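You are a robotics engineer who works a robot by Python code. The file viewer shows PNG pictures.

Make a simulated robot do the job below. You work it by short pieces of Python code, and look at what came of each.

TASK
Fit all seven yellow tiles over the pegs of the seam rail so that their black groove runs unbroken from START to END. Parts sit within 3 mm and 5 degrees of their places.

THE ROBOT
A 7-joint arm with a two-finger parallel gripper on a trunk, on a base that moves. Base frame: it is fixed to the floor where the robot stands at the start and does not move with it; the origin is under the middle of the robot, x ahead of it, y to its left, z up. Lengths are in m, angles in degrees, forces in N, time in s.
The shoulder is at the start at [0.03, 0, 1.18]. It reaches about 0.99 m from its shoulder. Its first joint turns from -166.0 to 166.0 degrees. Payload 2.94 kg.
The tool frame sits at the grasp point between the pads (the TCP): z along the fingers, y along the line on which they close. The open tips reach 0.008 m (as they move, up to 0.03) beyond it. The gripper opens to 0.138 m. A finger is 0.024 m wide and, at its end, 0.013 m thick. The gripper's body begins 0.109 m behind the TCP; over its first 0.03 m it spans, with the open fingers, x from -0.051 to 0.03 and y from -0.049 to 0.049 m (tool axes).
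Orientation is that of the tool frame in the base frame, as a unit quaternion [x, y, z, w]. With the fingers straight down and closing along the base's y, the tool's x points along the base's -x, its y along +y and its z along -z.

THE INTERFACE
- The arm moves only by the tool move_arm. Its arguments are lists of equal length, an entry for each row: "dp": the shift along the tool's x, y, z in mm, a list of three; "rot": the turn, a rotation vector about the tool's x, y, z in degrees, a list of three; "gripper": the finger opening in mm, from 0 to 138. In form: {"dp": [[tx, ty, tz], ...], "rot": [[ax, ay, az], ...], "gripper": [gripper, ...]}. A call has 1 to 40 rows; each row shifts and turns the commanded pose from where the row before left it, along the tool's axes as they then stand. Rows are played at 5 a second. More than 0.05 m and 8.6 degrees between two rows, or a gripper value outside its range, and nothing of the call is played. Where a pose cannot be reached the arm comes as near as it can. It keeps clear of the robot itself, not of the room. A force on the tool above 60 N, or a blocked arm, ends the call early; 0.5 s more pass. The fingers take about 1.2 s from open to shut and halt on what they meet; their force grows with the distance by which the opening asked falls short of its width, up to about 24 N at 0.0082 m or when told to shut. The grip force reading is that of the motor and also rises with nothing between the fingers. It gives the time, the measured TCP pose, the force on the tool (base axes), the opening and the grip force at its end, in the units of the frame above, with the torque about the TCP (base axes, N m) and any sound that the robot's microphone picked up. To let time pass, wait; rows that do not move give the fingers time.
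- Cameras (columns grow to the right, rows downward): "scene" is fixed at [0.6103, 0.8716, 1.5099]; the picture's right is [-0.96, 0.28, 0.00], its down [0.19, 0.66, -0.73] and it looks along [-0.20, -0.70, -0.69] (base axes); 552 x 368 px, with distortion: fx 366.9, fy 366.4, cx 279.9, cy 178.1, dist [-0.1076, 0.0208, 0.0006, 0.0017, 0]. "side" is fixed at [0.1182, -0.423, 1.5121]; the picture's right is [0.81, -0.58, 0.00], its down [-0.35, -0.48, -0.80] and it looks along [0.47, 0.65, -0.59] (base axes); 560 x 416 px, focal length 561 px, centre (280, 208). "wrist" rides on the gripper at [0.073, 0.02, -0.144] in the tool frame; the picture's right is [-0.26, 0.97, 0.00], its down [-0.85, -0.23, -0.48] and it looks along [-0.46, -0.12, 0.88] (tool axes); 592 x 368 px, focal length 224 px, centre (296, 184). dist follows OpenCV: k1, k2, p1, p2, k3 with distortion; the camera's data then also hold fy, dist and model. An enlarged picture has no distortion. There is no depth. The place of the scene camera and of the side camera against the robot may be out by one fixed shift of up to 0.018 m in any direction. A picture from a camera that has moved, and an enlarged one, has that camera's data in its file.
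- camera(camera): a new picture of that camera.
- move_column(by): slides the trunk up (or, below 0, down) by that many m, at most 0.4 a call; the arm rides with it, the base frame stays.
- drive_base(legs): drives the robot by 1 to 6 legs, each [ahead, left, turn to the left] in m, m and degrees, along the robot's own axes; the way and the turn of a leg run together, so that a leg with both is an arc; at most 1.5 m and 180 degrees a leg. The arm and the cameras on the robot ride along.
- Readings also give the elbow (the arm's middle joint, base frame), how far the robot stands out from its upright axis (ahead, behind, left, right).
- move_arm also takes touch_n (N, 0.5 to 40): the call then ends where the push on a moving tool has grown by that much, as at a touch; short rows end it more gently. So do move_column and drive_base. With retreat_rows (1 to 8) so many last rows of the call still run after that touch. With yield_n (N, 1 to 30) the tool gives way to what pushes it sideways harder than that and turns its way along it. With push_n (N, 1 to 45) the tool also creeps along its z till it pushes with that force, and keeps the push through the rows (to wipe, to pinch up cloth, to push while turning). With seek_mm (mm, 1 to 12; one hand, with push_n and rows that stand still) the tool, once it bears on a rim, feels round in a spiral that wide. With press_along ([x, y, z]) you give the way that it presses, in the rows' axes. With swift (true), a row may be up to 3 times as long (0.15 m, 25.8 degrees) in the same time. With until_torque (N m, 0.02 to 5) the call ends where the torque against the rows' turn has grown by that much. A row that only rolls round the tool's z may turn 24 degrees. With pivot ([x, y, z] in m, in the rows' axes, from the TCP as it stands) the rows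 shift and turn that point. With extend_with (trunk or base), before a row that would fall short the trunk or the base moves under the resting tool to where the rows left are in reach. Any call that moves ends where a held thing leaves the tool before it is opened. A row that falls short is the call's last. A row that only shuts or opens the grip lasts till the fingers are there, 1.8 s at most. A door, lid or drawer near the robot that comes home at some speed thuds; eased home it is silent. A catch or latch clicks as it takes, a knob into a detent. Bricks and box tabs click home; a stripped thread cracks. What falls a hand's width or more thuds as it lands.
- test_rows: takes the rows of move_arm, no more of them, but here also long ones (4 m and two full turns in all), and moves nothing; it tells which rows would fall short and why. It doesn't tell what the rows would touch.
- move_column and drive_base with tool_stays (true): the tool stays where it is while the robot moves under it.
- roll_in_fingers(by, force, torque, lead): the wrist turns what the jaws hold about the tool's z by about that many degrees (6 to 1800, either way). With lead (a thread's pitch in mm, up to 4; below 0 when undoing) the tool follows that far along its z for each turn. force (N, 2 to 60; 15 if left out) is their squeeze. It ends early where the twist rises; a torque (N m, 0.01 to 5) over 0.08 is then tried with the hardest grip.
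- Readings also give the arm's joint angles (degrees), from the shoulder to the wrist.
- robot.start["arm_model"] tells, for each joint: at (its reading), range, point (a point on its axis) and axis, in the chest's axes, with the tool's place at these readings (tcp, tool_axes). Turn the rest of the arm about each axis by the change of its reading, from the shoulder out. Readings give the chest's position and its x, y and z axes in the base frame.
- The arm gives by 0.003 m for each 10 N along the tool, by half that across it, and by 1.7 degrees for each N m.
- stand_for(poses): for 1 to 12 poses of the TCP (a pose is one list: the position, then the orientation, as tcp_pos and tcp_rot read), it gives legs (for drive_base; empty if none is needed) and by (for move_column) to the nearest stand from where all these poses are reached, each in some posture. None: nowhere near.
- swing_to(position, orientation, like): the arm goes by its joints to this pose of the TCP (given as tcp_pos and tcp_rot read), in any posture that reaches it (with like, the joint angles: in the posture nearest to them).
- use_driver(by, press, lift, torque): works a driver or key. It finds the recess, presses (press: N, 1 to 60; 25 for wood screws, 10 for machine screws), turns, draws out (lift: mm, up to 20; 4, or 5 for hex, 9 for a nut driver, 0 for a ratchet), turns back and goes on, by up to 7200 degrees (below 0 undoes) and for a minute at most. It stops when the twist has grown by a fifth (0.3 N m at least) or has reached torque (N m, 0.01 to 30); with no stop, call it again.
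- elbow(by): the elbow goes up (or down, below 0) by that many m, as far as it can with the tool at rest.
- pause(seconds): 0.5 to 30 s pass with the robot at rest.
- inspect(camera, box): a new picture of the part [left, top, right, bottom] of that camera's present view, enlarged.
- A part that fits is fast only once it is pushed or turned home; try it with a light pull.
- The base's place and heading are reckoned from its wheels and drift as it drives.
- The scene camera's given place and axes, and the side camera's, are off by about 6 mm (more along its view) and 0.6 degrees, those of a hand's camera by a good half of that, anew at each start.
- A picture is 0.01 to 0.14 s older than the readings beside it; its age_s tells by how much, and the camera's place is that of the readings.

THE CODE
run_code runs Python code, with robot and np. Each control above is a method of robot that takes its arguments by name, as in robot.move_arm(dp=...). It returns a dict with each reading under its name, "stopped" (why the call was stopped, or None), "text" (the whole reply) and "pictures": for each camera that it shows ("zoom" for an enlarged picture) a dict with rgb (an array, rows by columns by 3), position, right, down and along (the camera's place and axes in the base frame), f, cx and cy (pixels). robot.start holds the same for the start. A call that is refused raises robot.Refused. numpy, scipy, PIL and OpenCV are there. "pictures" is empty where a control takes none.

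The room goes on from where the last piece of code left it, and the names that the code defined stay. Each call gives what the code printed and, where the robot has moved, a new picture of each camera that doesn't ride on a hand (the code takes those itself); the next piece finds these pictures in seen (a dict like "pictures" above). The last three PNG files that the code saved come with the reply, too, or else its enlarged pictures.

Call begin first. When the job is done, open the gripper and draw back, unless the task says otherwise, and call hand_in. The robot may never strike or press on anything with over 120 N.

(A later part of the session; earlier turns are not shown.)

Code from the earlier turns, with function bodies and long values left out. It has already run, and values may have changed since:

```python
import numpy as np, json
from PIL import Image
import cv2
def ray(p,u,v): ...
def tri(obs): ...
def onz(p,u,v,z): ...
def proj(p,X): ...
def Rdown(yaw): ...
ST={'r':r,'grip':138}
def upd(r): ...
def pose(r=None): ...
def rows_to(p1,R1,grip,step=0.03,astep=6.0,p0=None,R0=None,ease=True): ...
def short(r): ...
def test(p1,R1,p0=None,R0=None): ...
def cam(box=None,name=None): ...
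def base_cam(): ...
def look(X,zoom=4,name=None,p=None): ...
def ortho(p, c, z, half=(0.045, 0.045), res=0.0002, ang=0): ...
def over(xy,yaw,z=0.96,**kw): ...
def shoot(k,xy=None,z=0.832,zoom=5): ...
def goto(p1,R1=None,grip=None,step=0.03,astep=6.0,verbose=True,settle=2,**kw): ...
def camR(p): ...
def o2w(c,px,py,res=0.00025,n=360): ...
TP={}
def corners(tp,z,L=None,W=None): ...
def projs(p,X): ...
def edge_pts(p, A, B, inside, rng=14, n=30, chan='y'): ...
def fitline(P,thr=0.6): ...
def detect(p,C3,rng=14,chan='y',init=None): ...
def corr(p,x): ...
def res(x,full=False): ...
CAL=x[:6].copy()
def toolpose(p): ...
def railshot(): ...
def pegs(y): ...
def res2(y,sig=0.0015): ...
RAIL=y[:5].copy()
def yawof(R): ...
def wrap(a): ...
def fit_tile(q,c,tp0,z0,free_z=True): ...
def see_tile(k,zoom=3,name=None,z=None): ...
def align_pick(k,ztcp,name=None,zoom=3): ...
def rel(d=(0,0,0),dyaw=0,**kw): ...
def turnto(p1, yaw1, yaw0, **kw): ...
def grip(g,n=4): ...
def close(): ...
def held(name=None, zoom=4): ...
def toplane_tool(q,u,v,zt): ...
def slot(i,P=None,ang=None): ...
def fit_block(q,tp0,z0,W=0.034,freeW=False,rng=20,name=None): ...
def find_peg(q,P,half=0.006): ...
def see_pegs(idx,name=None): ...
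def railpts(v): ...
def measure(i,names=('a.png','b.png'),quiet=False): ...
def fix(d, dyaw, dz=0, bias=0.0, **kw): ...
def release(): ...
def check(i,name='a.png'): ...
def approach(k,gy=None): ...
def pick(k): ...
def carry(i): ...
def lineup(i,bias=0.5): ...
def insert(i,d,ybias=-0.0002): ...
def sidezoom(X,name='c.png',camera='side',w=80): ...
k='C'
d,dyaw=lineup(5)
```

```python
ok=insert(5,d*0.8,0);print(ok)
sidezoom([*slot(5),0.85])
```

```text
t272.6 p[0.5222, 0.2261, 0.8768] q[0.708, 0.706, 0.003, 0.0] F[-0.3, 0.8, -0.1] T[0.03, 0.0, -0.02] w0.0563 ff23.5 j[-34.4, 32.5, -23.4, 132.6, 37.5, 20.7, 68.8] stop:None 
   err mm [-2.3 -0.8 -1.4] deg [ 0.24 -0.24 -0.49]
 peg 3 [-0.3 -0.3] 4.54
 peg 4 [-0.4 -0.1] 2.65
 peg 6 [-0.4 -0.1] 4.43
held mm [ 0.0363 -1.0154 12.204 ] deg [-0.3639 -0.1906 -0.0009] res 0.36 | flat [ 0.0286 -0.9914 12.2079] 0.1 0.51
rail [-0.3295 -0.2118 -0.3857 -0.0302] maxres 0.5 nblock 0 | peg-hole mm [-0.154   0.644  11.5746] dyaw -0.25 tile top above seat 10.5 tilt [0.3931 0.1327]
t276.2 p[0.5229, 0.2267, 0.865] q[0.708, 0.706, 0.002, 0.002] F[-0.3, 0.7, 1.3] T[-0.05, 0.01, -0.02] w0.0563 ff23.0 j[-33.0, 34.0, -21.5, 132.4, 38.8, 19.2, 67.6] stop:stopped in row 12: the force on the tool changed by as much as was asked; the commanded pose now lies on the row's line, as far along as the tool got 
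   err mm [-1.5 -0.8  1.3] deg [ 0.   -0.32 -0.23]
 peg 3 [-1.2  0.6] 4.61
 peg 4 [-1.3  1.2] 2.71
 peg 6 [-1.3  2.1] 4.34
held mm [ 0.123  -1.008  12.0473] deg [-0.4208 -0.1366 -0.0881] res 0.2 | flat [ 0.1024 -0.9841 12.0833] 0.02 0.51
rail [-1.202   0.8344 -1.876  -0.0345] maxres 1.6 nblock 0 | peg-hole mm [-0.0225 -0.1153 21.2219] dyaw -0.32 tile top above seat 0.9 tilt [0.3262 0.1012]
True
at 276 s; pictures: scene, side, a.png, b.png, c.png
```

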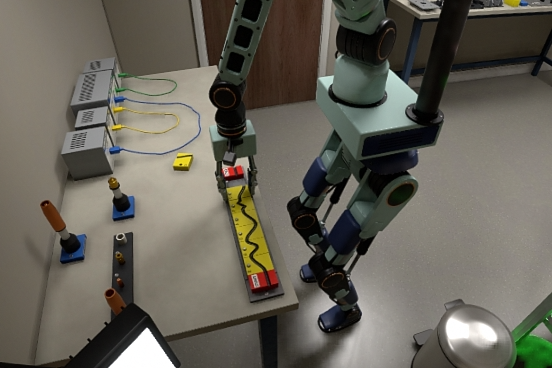

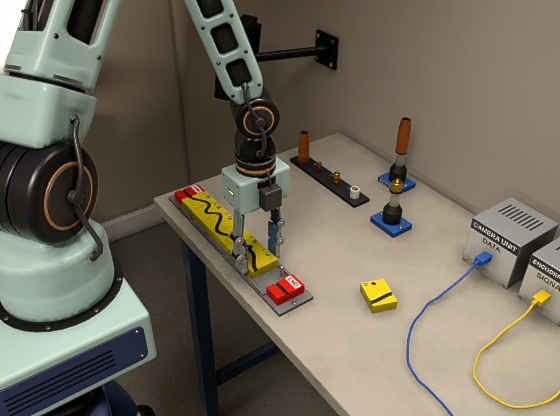

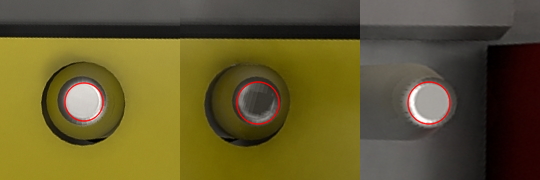

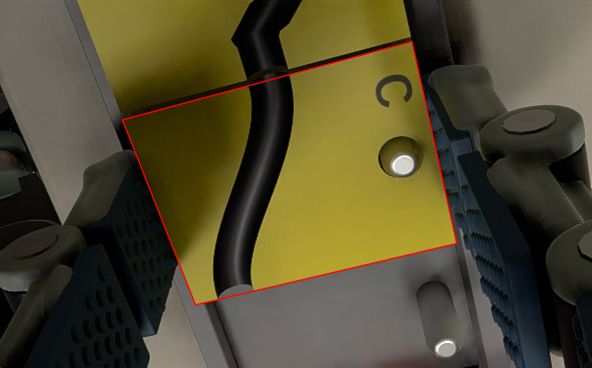

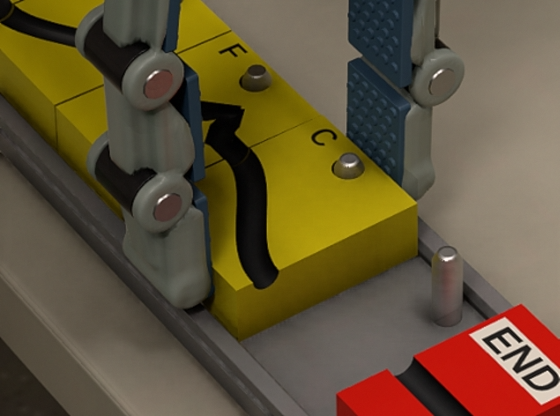

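```python
fix([0,0.0004],-0.3,0.0)
d,dyaw=measure(5)
release();check(5,'c.png')
s=slot(6);over((s[0],s[1]),-90,0.91)
p=cam();q=corr(look([s[0],s[1],0.853],2.5,p=corr(p,CAL)),CAL)
Image.fromarray(ortho(q,s,0.8533,(0.04,0.05),0.0001,ang=RAIL[3])).save('a.png')
```

```text
t276.9 p[0.523, 0.2266, 0.8649] q[0.71, 0.704, 0.001, 0.001] F[-0.4, -0.2, 3.4] T[-0.06, 0.07, 0.02] w0.0563 ff23.0 j[-33.3, 34.1, -21.8, 132.3, 38.8, 19.4, 68.2] stop:None 
   err mm [ 0.1 -0.6 -0.1] deg [ 0.    0.16 -0.02]
 peg 3 [-0.4  0.3] 4.44
 peg 4 [-0.5  0.7] 2.68
 peg 6 [-0.4  1.1] 4.38
held mm [ 0.1241 -1.0076 12.0454] deg [-0.4368 -0.1337 -0.0932] res 0.23 | flat [ 0.1016 -0.9832 12.086 ] 0.02 0.53
rail [-0.4279  0.4615 -1.0539  0.0069] maxres 0.9 nblock 0 | peg-hole mm [-0.089   0.3033 21.4721] dyaw 0.14 tile top above seat 0.6 tilt [0.2386 0.0385]
t279.3 p[0.5226, 0.2269, 0.8657] q[0.71, 0.704, 0.0, 0.0] F[0.1, 1.2, -0.3] T[-0.01, 0.03, -0.01] w0.0781 ff0.1 j[-33.3, 34.2, -21.8, 132.3, 38.8, 19.4, 68.2] stop:None
t283.0 p[0.5062, 0.1098, 0.9131] q[0.707, 0.707, -0.001, -0.004] F[-0.4, 0.7, 0.0] T[-0.02, -0.04, 0.02] w0.0781 ff0.1 j[-20.7, 25.2, -29.8, 136.8, 30.7, 24.5, 54.7] stop:None 
   err mm [1.8 0.3 3.1] deg [ 0.24  0.41 -0.  ]
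at 283 s; pictures: scene, side, b.png, c.png, a.png
```

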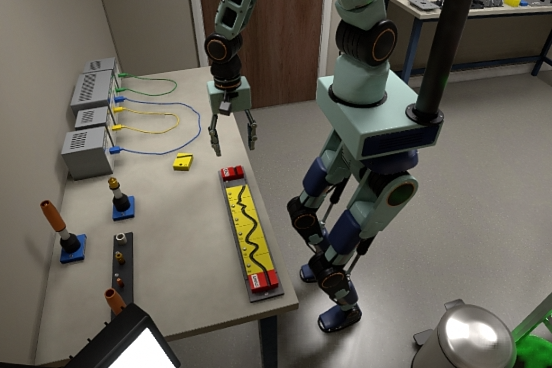

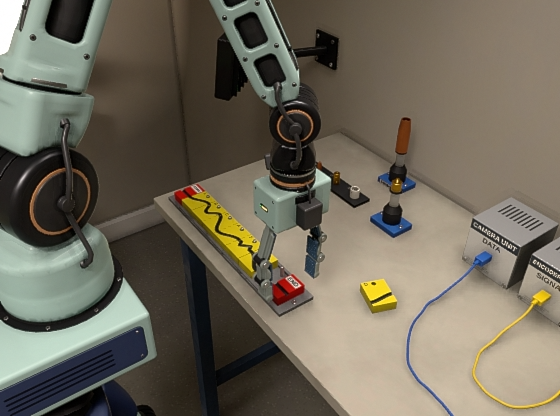

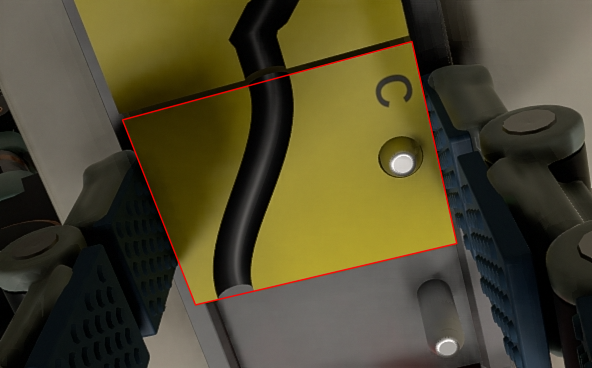

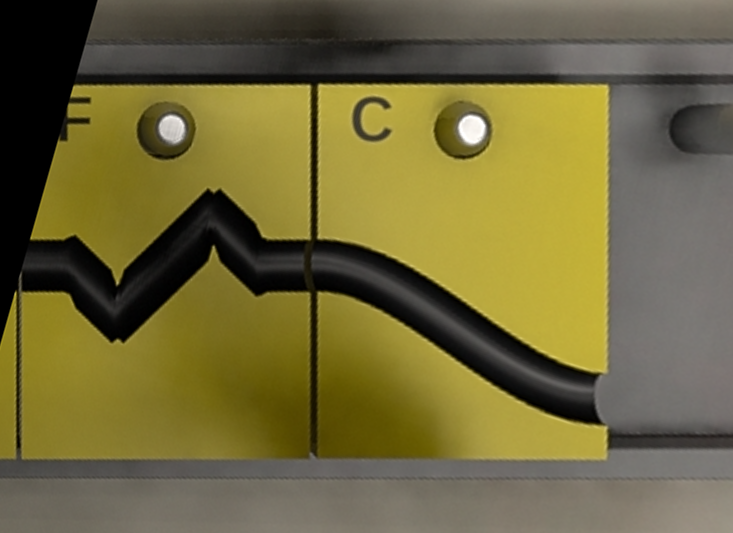

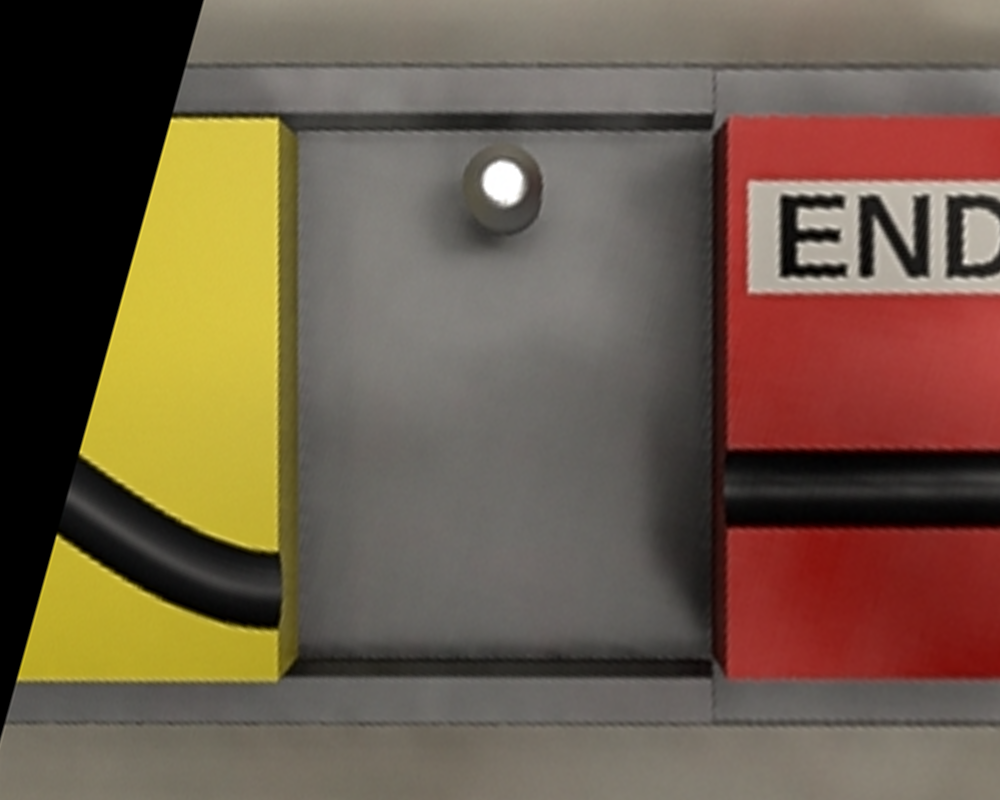

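```python
ST['yaw']=-90
k='D';approach(k)
pick('D')
carry(6)
d,dyaw=lineup(6,0.0)
```

```text
every row is in reach
t287.3 p[0.6508, 0.0464, 0.9507] q[0.175, 0.985, 0.001, -0.003] F[0.9, 0.2, -0.2] T[-0.01, 0.04, 0.0] w0.0801 ff0.1 j[-1.0, 33.6, -16.4, 106.4, 13.5, 42.3, -3.0] stop:None 
   err mm [ 1.2 -0.1  0.7] deg [0.17 0.32 0.06]
D tile [ 0.6484  0.0459 69.7443  0.8459] fit 0.23 tool [0.65   0.046  0.8826] d mm [ -1.6374   0.7979 -24.7831] dyaw -0.11 tilt [-0.3217  0.1109]
t291.6 p[0.6477, 0.0479, 0.8576] q[0.175, 0.985, 0.0, -0.002] F[0.0, 0.0, 0.0] T[-0.02, 0.01, 0.03] w0.0801 ff0.0 j[2.1, 44.0, -12.4, 107.0, 16.9, 31.1, -5.6] stop:None 
   err mm [-0.2  0.6 -0.6] deg [0.04 0.23 0.16]
D tile [ 0.6494  0.0476 69.7528  0.8462] fit 0.29 tool [0.649  0.0487 0.8586] d mm [ 0.4196 -0.2016 -0.4048] dyaw -0.16 tilt [-0.1856  0.2114]
t295.1 p[0.6484, 0.047, 0.8582] q[0.18, 0.984, 0.001, -0.003] F[-0.3, -0.6, 0.3] T[-0.01, -0.03, 0.01] w0.0559 ff23.0 j[2.0, 44.1, -12.5, 106.8, 17.0, 31.2, -5.2] stop:None
t296.8 p[0.6476, 0.0463, 0.8874] q[0.18, 0.984, 0.001, -0.003] F[-0.1, -0.7, -1.1] T[0.03, -0.01, -0.01] w0.0559 ff23.1 j[1.1, 40.5, -13.7, 107.2, 15.9, 34.5, -4.3] stop:None 
   err mm [-0.7 -0.8 -0.4] deg [ 0.17  0.32 -0.26]
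held mm [ 0.0184 -1.025  12.6737] deg [-0.268  -0.2309 -0.4121] res 0.27 | flat [ 0.0252 -1.0031 12.6434] -0.34 0.49
t300.9 p[0.5267, 0.1849, 0.9402] q[0.71, 0.704, 0.001, -0.003] F[-1.2, -0.2, -0.3] T[-0.02, 0.0, -0.03] w0.0559 ff23.2 j[-37.0, 23.1, -34.2, 132.9, 26.4, 30.6, 72.2] stop:None 
   err mm [3.3 1.4 0.2] deg [ 0.32  0.16 -0.09]
 peg 4 [0.  2.1] 4.81
 peg 5 [0.  2.2] 3.5
held mm [ 0.0068 -1.0017 12.6753] deg [ 0.0191 -0.9082 -0.3309] res 0.26 | flat [ 0.1304 -0.9611 12.34  ] -0.3 0.76
rail [-0.002   2.1947 -0.4253  0.0009] maxres 0.7 nblock 0 | peg-hole mm [ -1.0665  -1.1229 -14.311 ] dyaw -0.34 tile top above seat 36.6 tilt [-0.2253  0.3872]
t304.6 p[0.5233, 0.1828, 0.8908] q[0.712, 0.703, 0.0, -0.004] F[0.3, 0.0, -0.7] T[0.01, 0.02, 0.01] w0.0559 ff23.3 j[-29.1, 30.1, -25.7, 133.6, 35.0, 22.9, 64.3] stop:None 
   err mm [1.  0.3 1.5] deg [0.33 0.32 0.  ]
 peg 4 [ 0.  -0.3] 4.91
 peg 5 [ 0.1 -0.1] 3.67
held mm [ 0.0142 -0.9803 12.6496] deg [ 0.1809 -0.8264 -0.2866] res 0.21 | flat [ 0.1416 -0.9504 12.3115] -0.3 0.74
rail [-0.0048 -0.1626 -0.7304  0.0473] maxres 0.6 nblock 0 | peg-hole mm [-0.1162  0.3749 -2.5367] dyaw 0.12 tile top above seat 24.8 tilt [-0.2076  0.2337]
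at 305 s; pictures: scene, side, a.png, b.png
```

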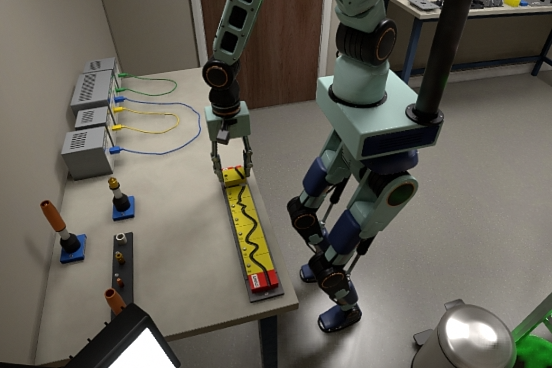

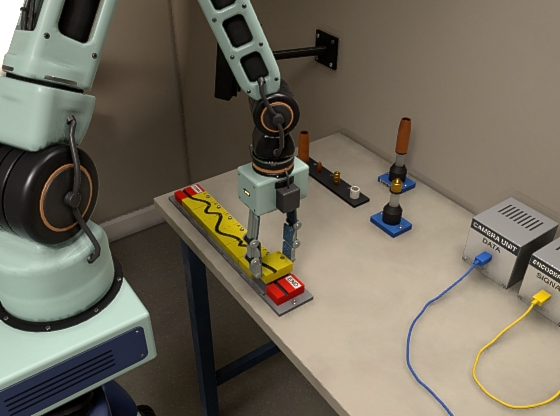

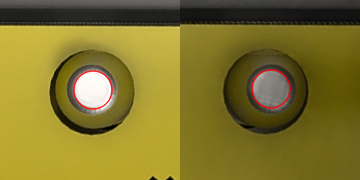

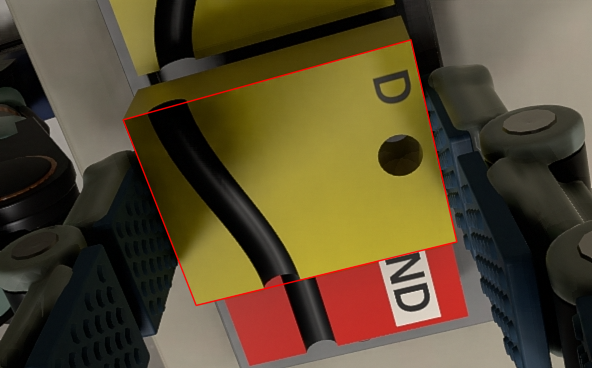

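```python
r=fix(d*0.7,dyaw*0.5,-0.005,step=0.0012,touch_n=5,settle=1)
d,dyaw=measure(6)
if not r['stopped']:
    r=fix(d*0.7,dyaw*0.5,0,verbose=False)
    d,dyaw=measure(6)
    if np.abs(d[:2]).max()<0.0006 and abs(dyaw)<0.4:
        r=rel([0,0,-0.008],step=0.001,touch_n=5,settle=1)
        d,dyaw=measure(6)
sidezoom([*slot(6),0.85])
```

```text
t306.5 p[0.5232, 0.1823, 0.8838] q[0.713, 0.702, 0.002, -0.001] F[1.6, 0.6, 1.5] T[0.01, -0.12, 0.0] w0.0559 ff23.3 j[-28.1, 30.7, -24.4, 134.0, 36.1, 21.5, 63.3] stop:None 
   err mm [ 1.  -0.4 -0.5] deg [ 0.24 -0.08 -0.22]
 peg 4 [-0.7  0.9] 4.93
 peg 5 [-0.8  1.4] 3.9
held mm [ 0.0197 -0.9727 12.6197] deg [ 0.1865 -0.7977 -0.2997] res 0.2 | flat [ 0.1438 -0.9443 12.2907] -0.32 0.71
rail [-0.6865  1.1549 -1.7243 -0.0456] maxres 1.4 nblock 0 | peg-hole mm [0.5143 0.482  2.793 ] dyaw 0.13 tile top above seat 19.4 tilt [-0.0387  0.2676]
 peg 4 [-1.3  0.2] 4.79
 peg 5 [-1.2  0.5] 3.8
held mm [ 0.1985 -0.9881 12.173 ] deg [-0.1453 -0.3034 -0.4592] res 0.28 | flat [ 0.2265 -0.968  12.0908] -0.41 0.48
rail [-1.2953  0.376  -1.042   0.0432] maxres 0.9 nblock 0 | peg-hole mm [0.5542 0.323  2.5571] dyaw 0.04 tile top above seat 19.7 tilt [-0.2109  0.2553]
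t309.7 p[0.5228, 0.1827, 0.8786] q[0.713, 0.701, 0.001, -0.002] F[1.3, -0.7, -0.5] T[-0.01, -0.06, 0.01] w0.0559 ff23.6 j[-27.0, 31.8, -23.2, 133.7, 37.1, 20.6, 62.5] stop:None 
   err mm [ 0.2 -0.3  2.3] deg [ 0.24  0.08 -0.37]
 peg 4 [-0.3  0.1] 4.85
 peg 5 [-0.4  0.3] 3.74
held mm [ 0.1684 -0.9854 12.2489] deg [-0.153  -0.4563 -0.4195] res 0.22 | flat [ 0.2163 -0.9579 12.1123] -0.37 0.54
rail [-0.2951  0.2384 -0.6813 -0.0448] maxres 0.6 nblock 0 | peg-hole mm [0.47   0.3736 9.8571] dyaw 0.1 tile top above seat 12.4 tilt [-0.1114  0.2685]
at 310 s; pictures: scene, side, a.png, b.png, c.png
```

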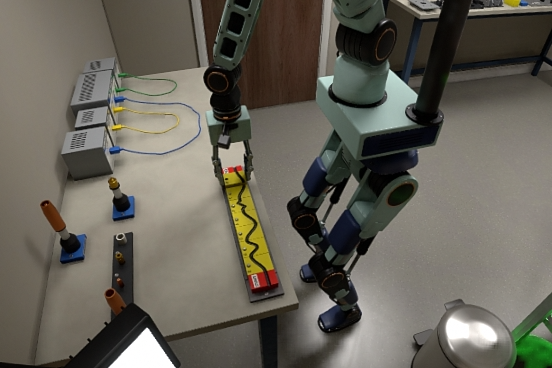

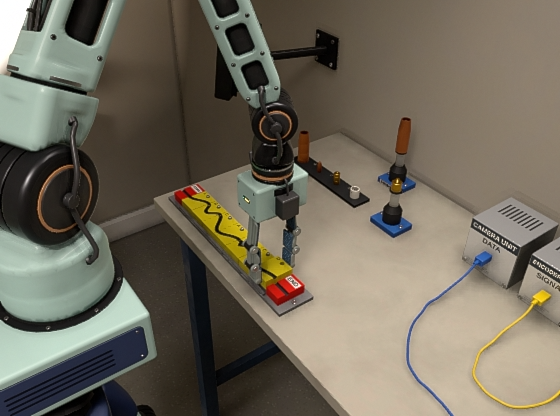

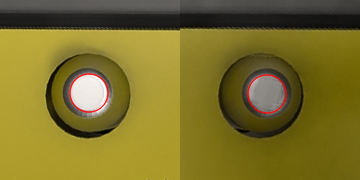

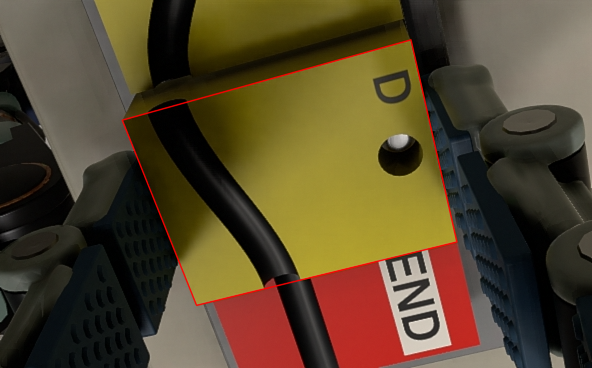

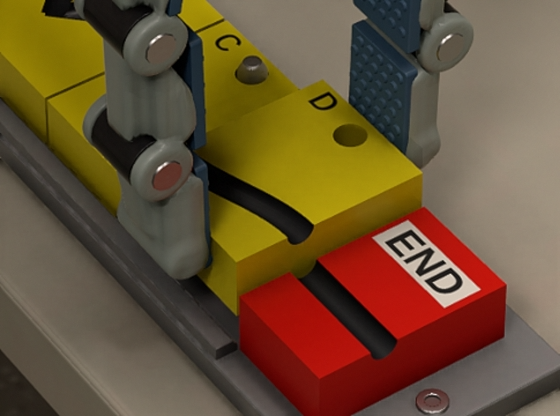

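```python
fix(d*0.7,0,0,verbose=False)
r=rel([0,0,-ST['above']-0.004],step=0.0015,touch_n=5,settle=0)
d,dyaw=measure(6)
sidezoom([*slot(6),0.85])
```

```text
t312.9 p[0.5236, 0.1827, 0.8654] q[0.712, 0.703, 0.0, -0.004] F[-0.1, -0.9, 0.1] T[0.0, 0.0, -0.03] w0.0559 ff22.6 j[-25.1, 33.6, -21.1, 133.2, 38.5, 19.2, 61.0] stop:stopped in row 10: the force on the tool changed by as much as was asked; the commanded pose now lies on the row's line, as far along as the tool got 
   err mm [ 0.7 -0.6  5.5] deg [ 0.33  0.32 -0.12]
 peg 4 [-0.3  1.1] 4.72
 peg 5 [-0.2  1.3] 3.86
held mm [ 0.1695 -0.9871 12.343 ] deg [-0.0553 -0.5447 -0.3988] res 0.23 | flat [ 0.2382 -0.9597 12.1542] -0.37 0.5
rail [-0.3253  1.053   1.2568  0.0375] maxres 3.8 nblock 1 | peg-hole mm [-0.3396  0.283  22.4081] dyaw 0.06 tile top above seat -0.1 tilt [-0.3037  0.3285]
at 313 s; pictures: scene, side, a.png, b.png, c.png
```

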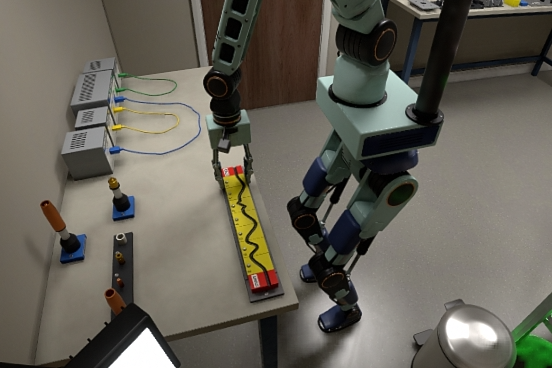

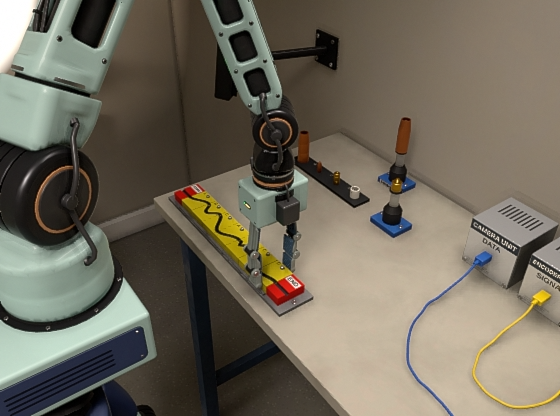

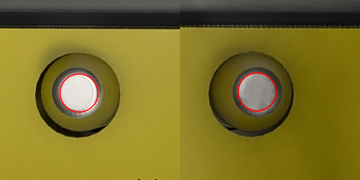

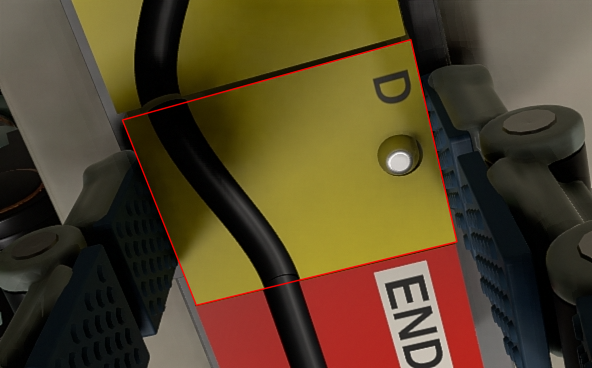

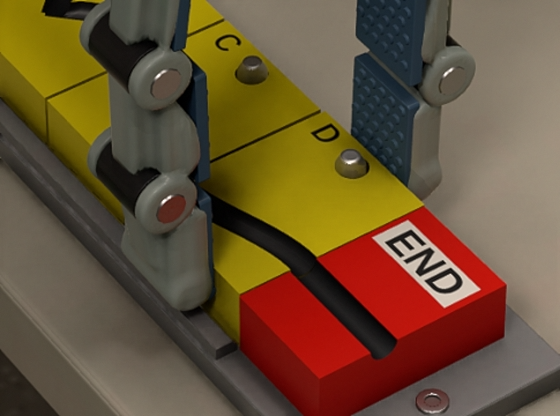

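```python
fix([-0.0003,0.0003],0,0)
release()
p0=ST['cmd'][0];goto([p0[0],p0[1],0.96],verbose=False)
goto([0.58,0.30,1.02],Rdown(0),grip=138)
p=cam();pc=corr(p,CAL)
acc=None
for yy in (0.47,0.39,0.31,0.23,0.15):
    q=corr(look([0.525,yy,0.853],4,p=pc),CAL)
    o=ortho(q,[0.5253,0.314],0.8533,(0.045,0.205),0.00025,ang=RAIL[3])
    m=cv2.erode((o.sum(2)>0).astype(np.uint8),np.ones((7,7)))>0
    if acc is None: acc=o*m[...,None]
    else: acc=np.where((acc.sum(2)==0)[...,None]&m[...,None],o,acc)
Image.fromarray(acc.astype(np.uint8)).save('a.png')
zs=robot.inspect(camera='side',box=[160,175,330,320]);Image.fromarray(zs['pictures']['zoom']['rgb']).save('b.png')
zs=robot.inspect(camera='scene',box=[170,160,350,305]);Image.fromarray(zs['pictures']['zoom']['rgb']).save('c.png')
```

```text
t313.5 p[0.5223, 0.1826, 0.8661] q[0.713, 0.701, 0.001, -0.004] F[0.8, -0.5, -0.8] T[0.01, -0.02, -0.02] w0.0559 ff22.5 j[-25.1, 33.5, -21.0, 133.4, 38.6, 19.0, 61.0] stop:None 
   err mm [-1.  -0.4  0.7] deg [ 0.08 -0.08 -0.24]
t315.5 p[0.5223, 0.1826, 0.8661] q[0.713, 0.701, 0.001, -0.004] F[0.1, -0.5, -0.1] T[0.04, -0.02, 0.0] w0.0781 ff0.1 j[-25.1, 33.5, -21.0, 133.4, 38.6, 19.0, 60.9] stop:None
t322.4 p[0.5791, 0.3007, 1.0227] q[0.0, 1.0, -0.001, 0.001] F[0.8, 0.0, 0.9] T[-0.02, 0.01, -0.01] w0.138 ff0.0 j[-35.6, 19.1, -16.3, 114.9, 7.1, 47.0, 15.1] stop:None 
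   err mm [-0.9  0.7  2.7] deg [-0.11 -0.11  0.  ]
at 322 s; pictures: scene, side, a.png, b.png, c.png
```

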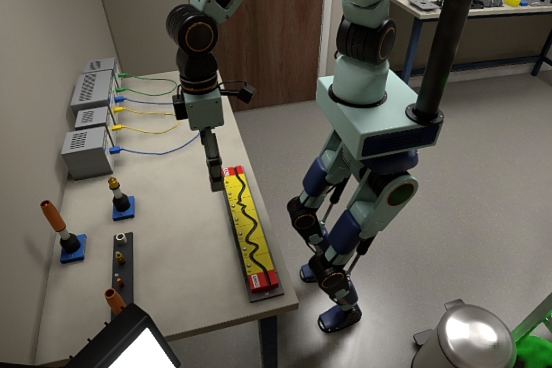

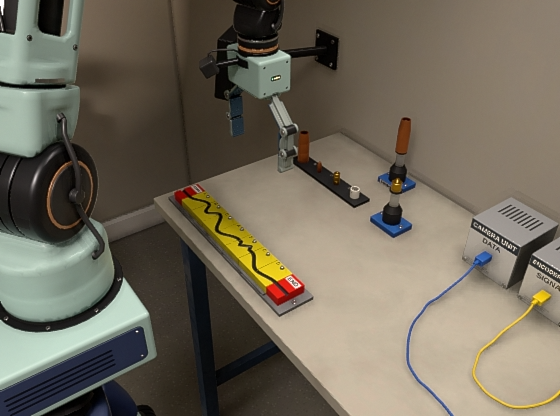

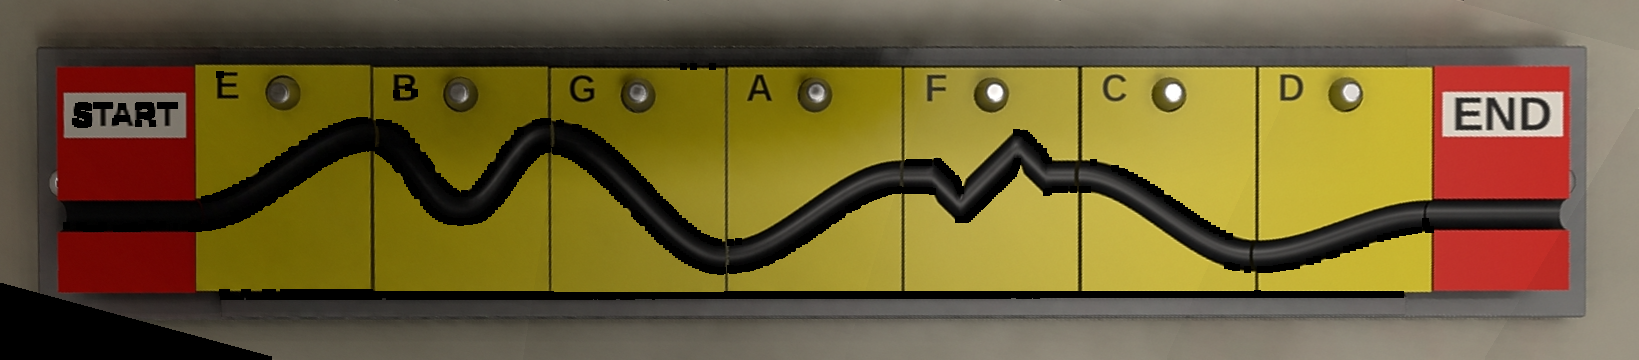

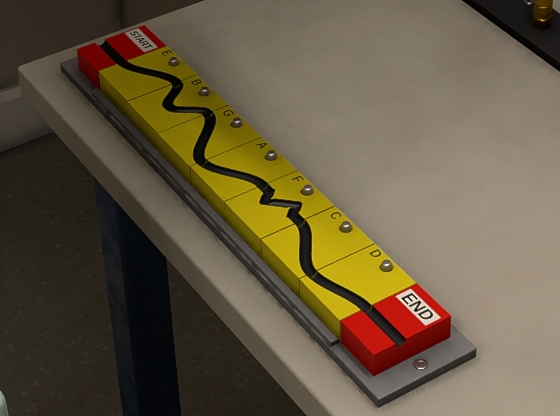

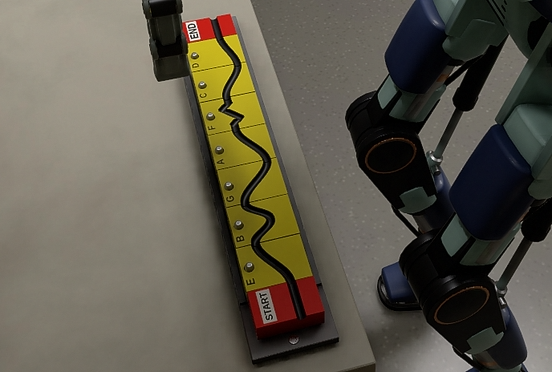

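Request:
hand_in()

```text
Handed in.
```

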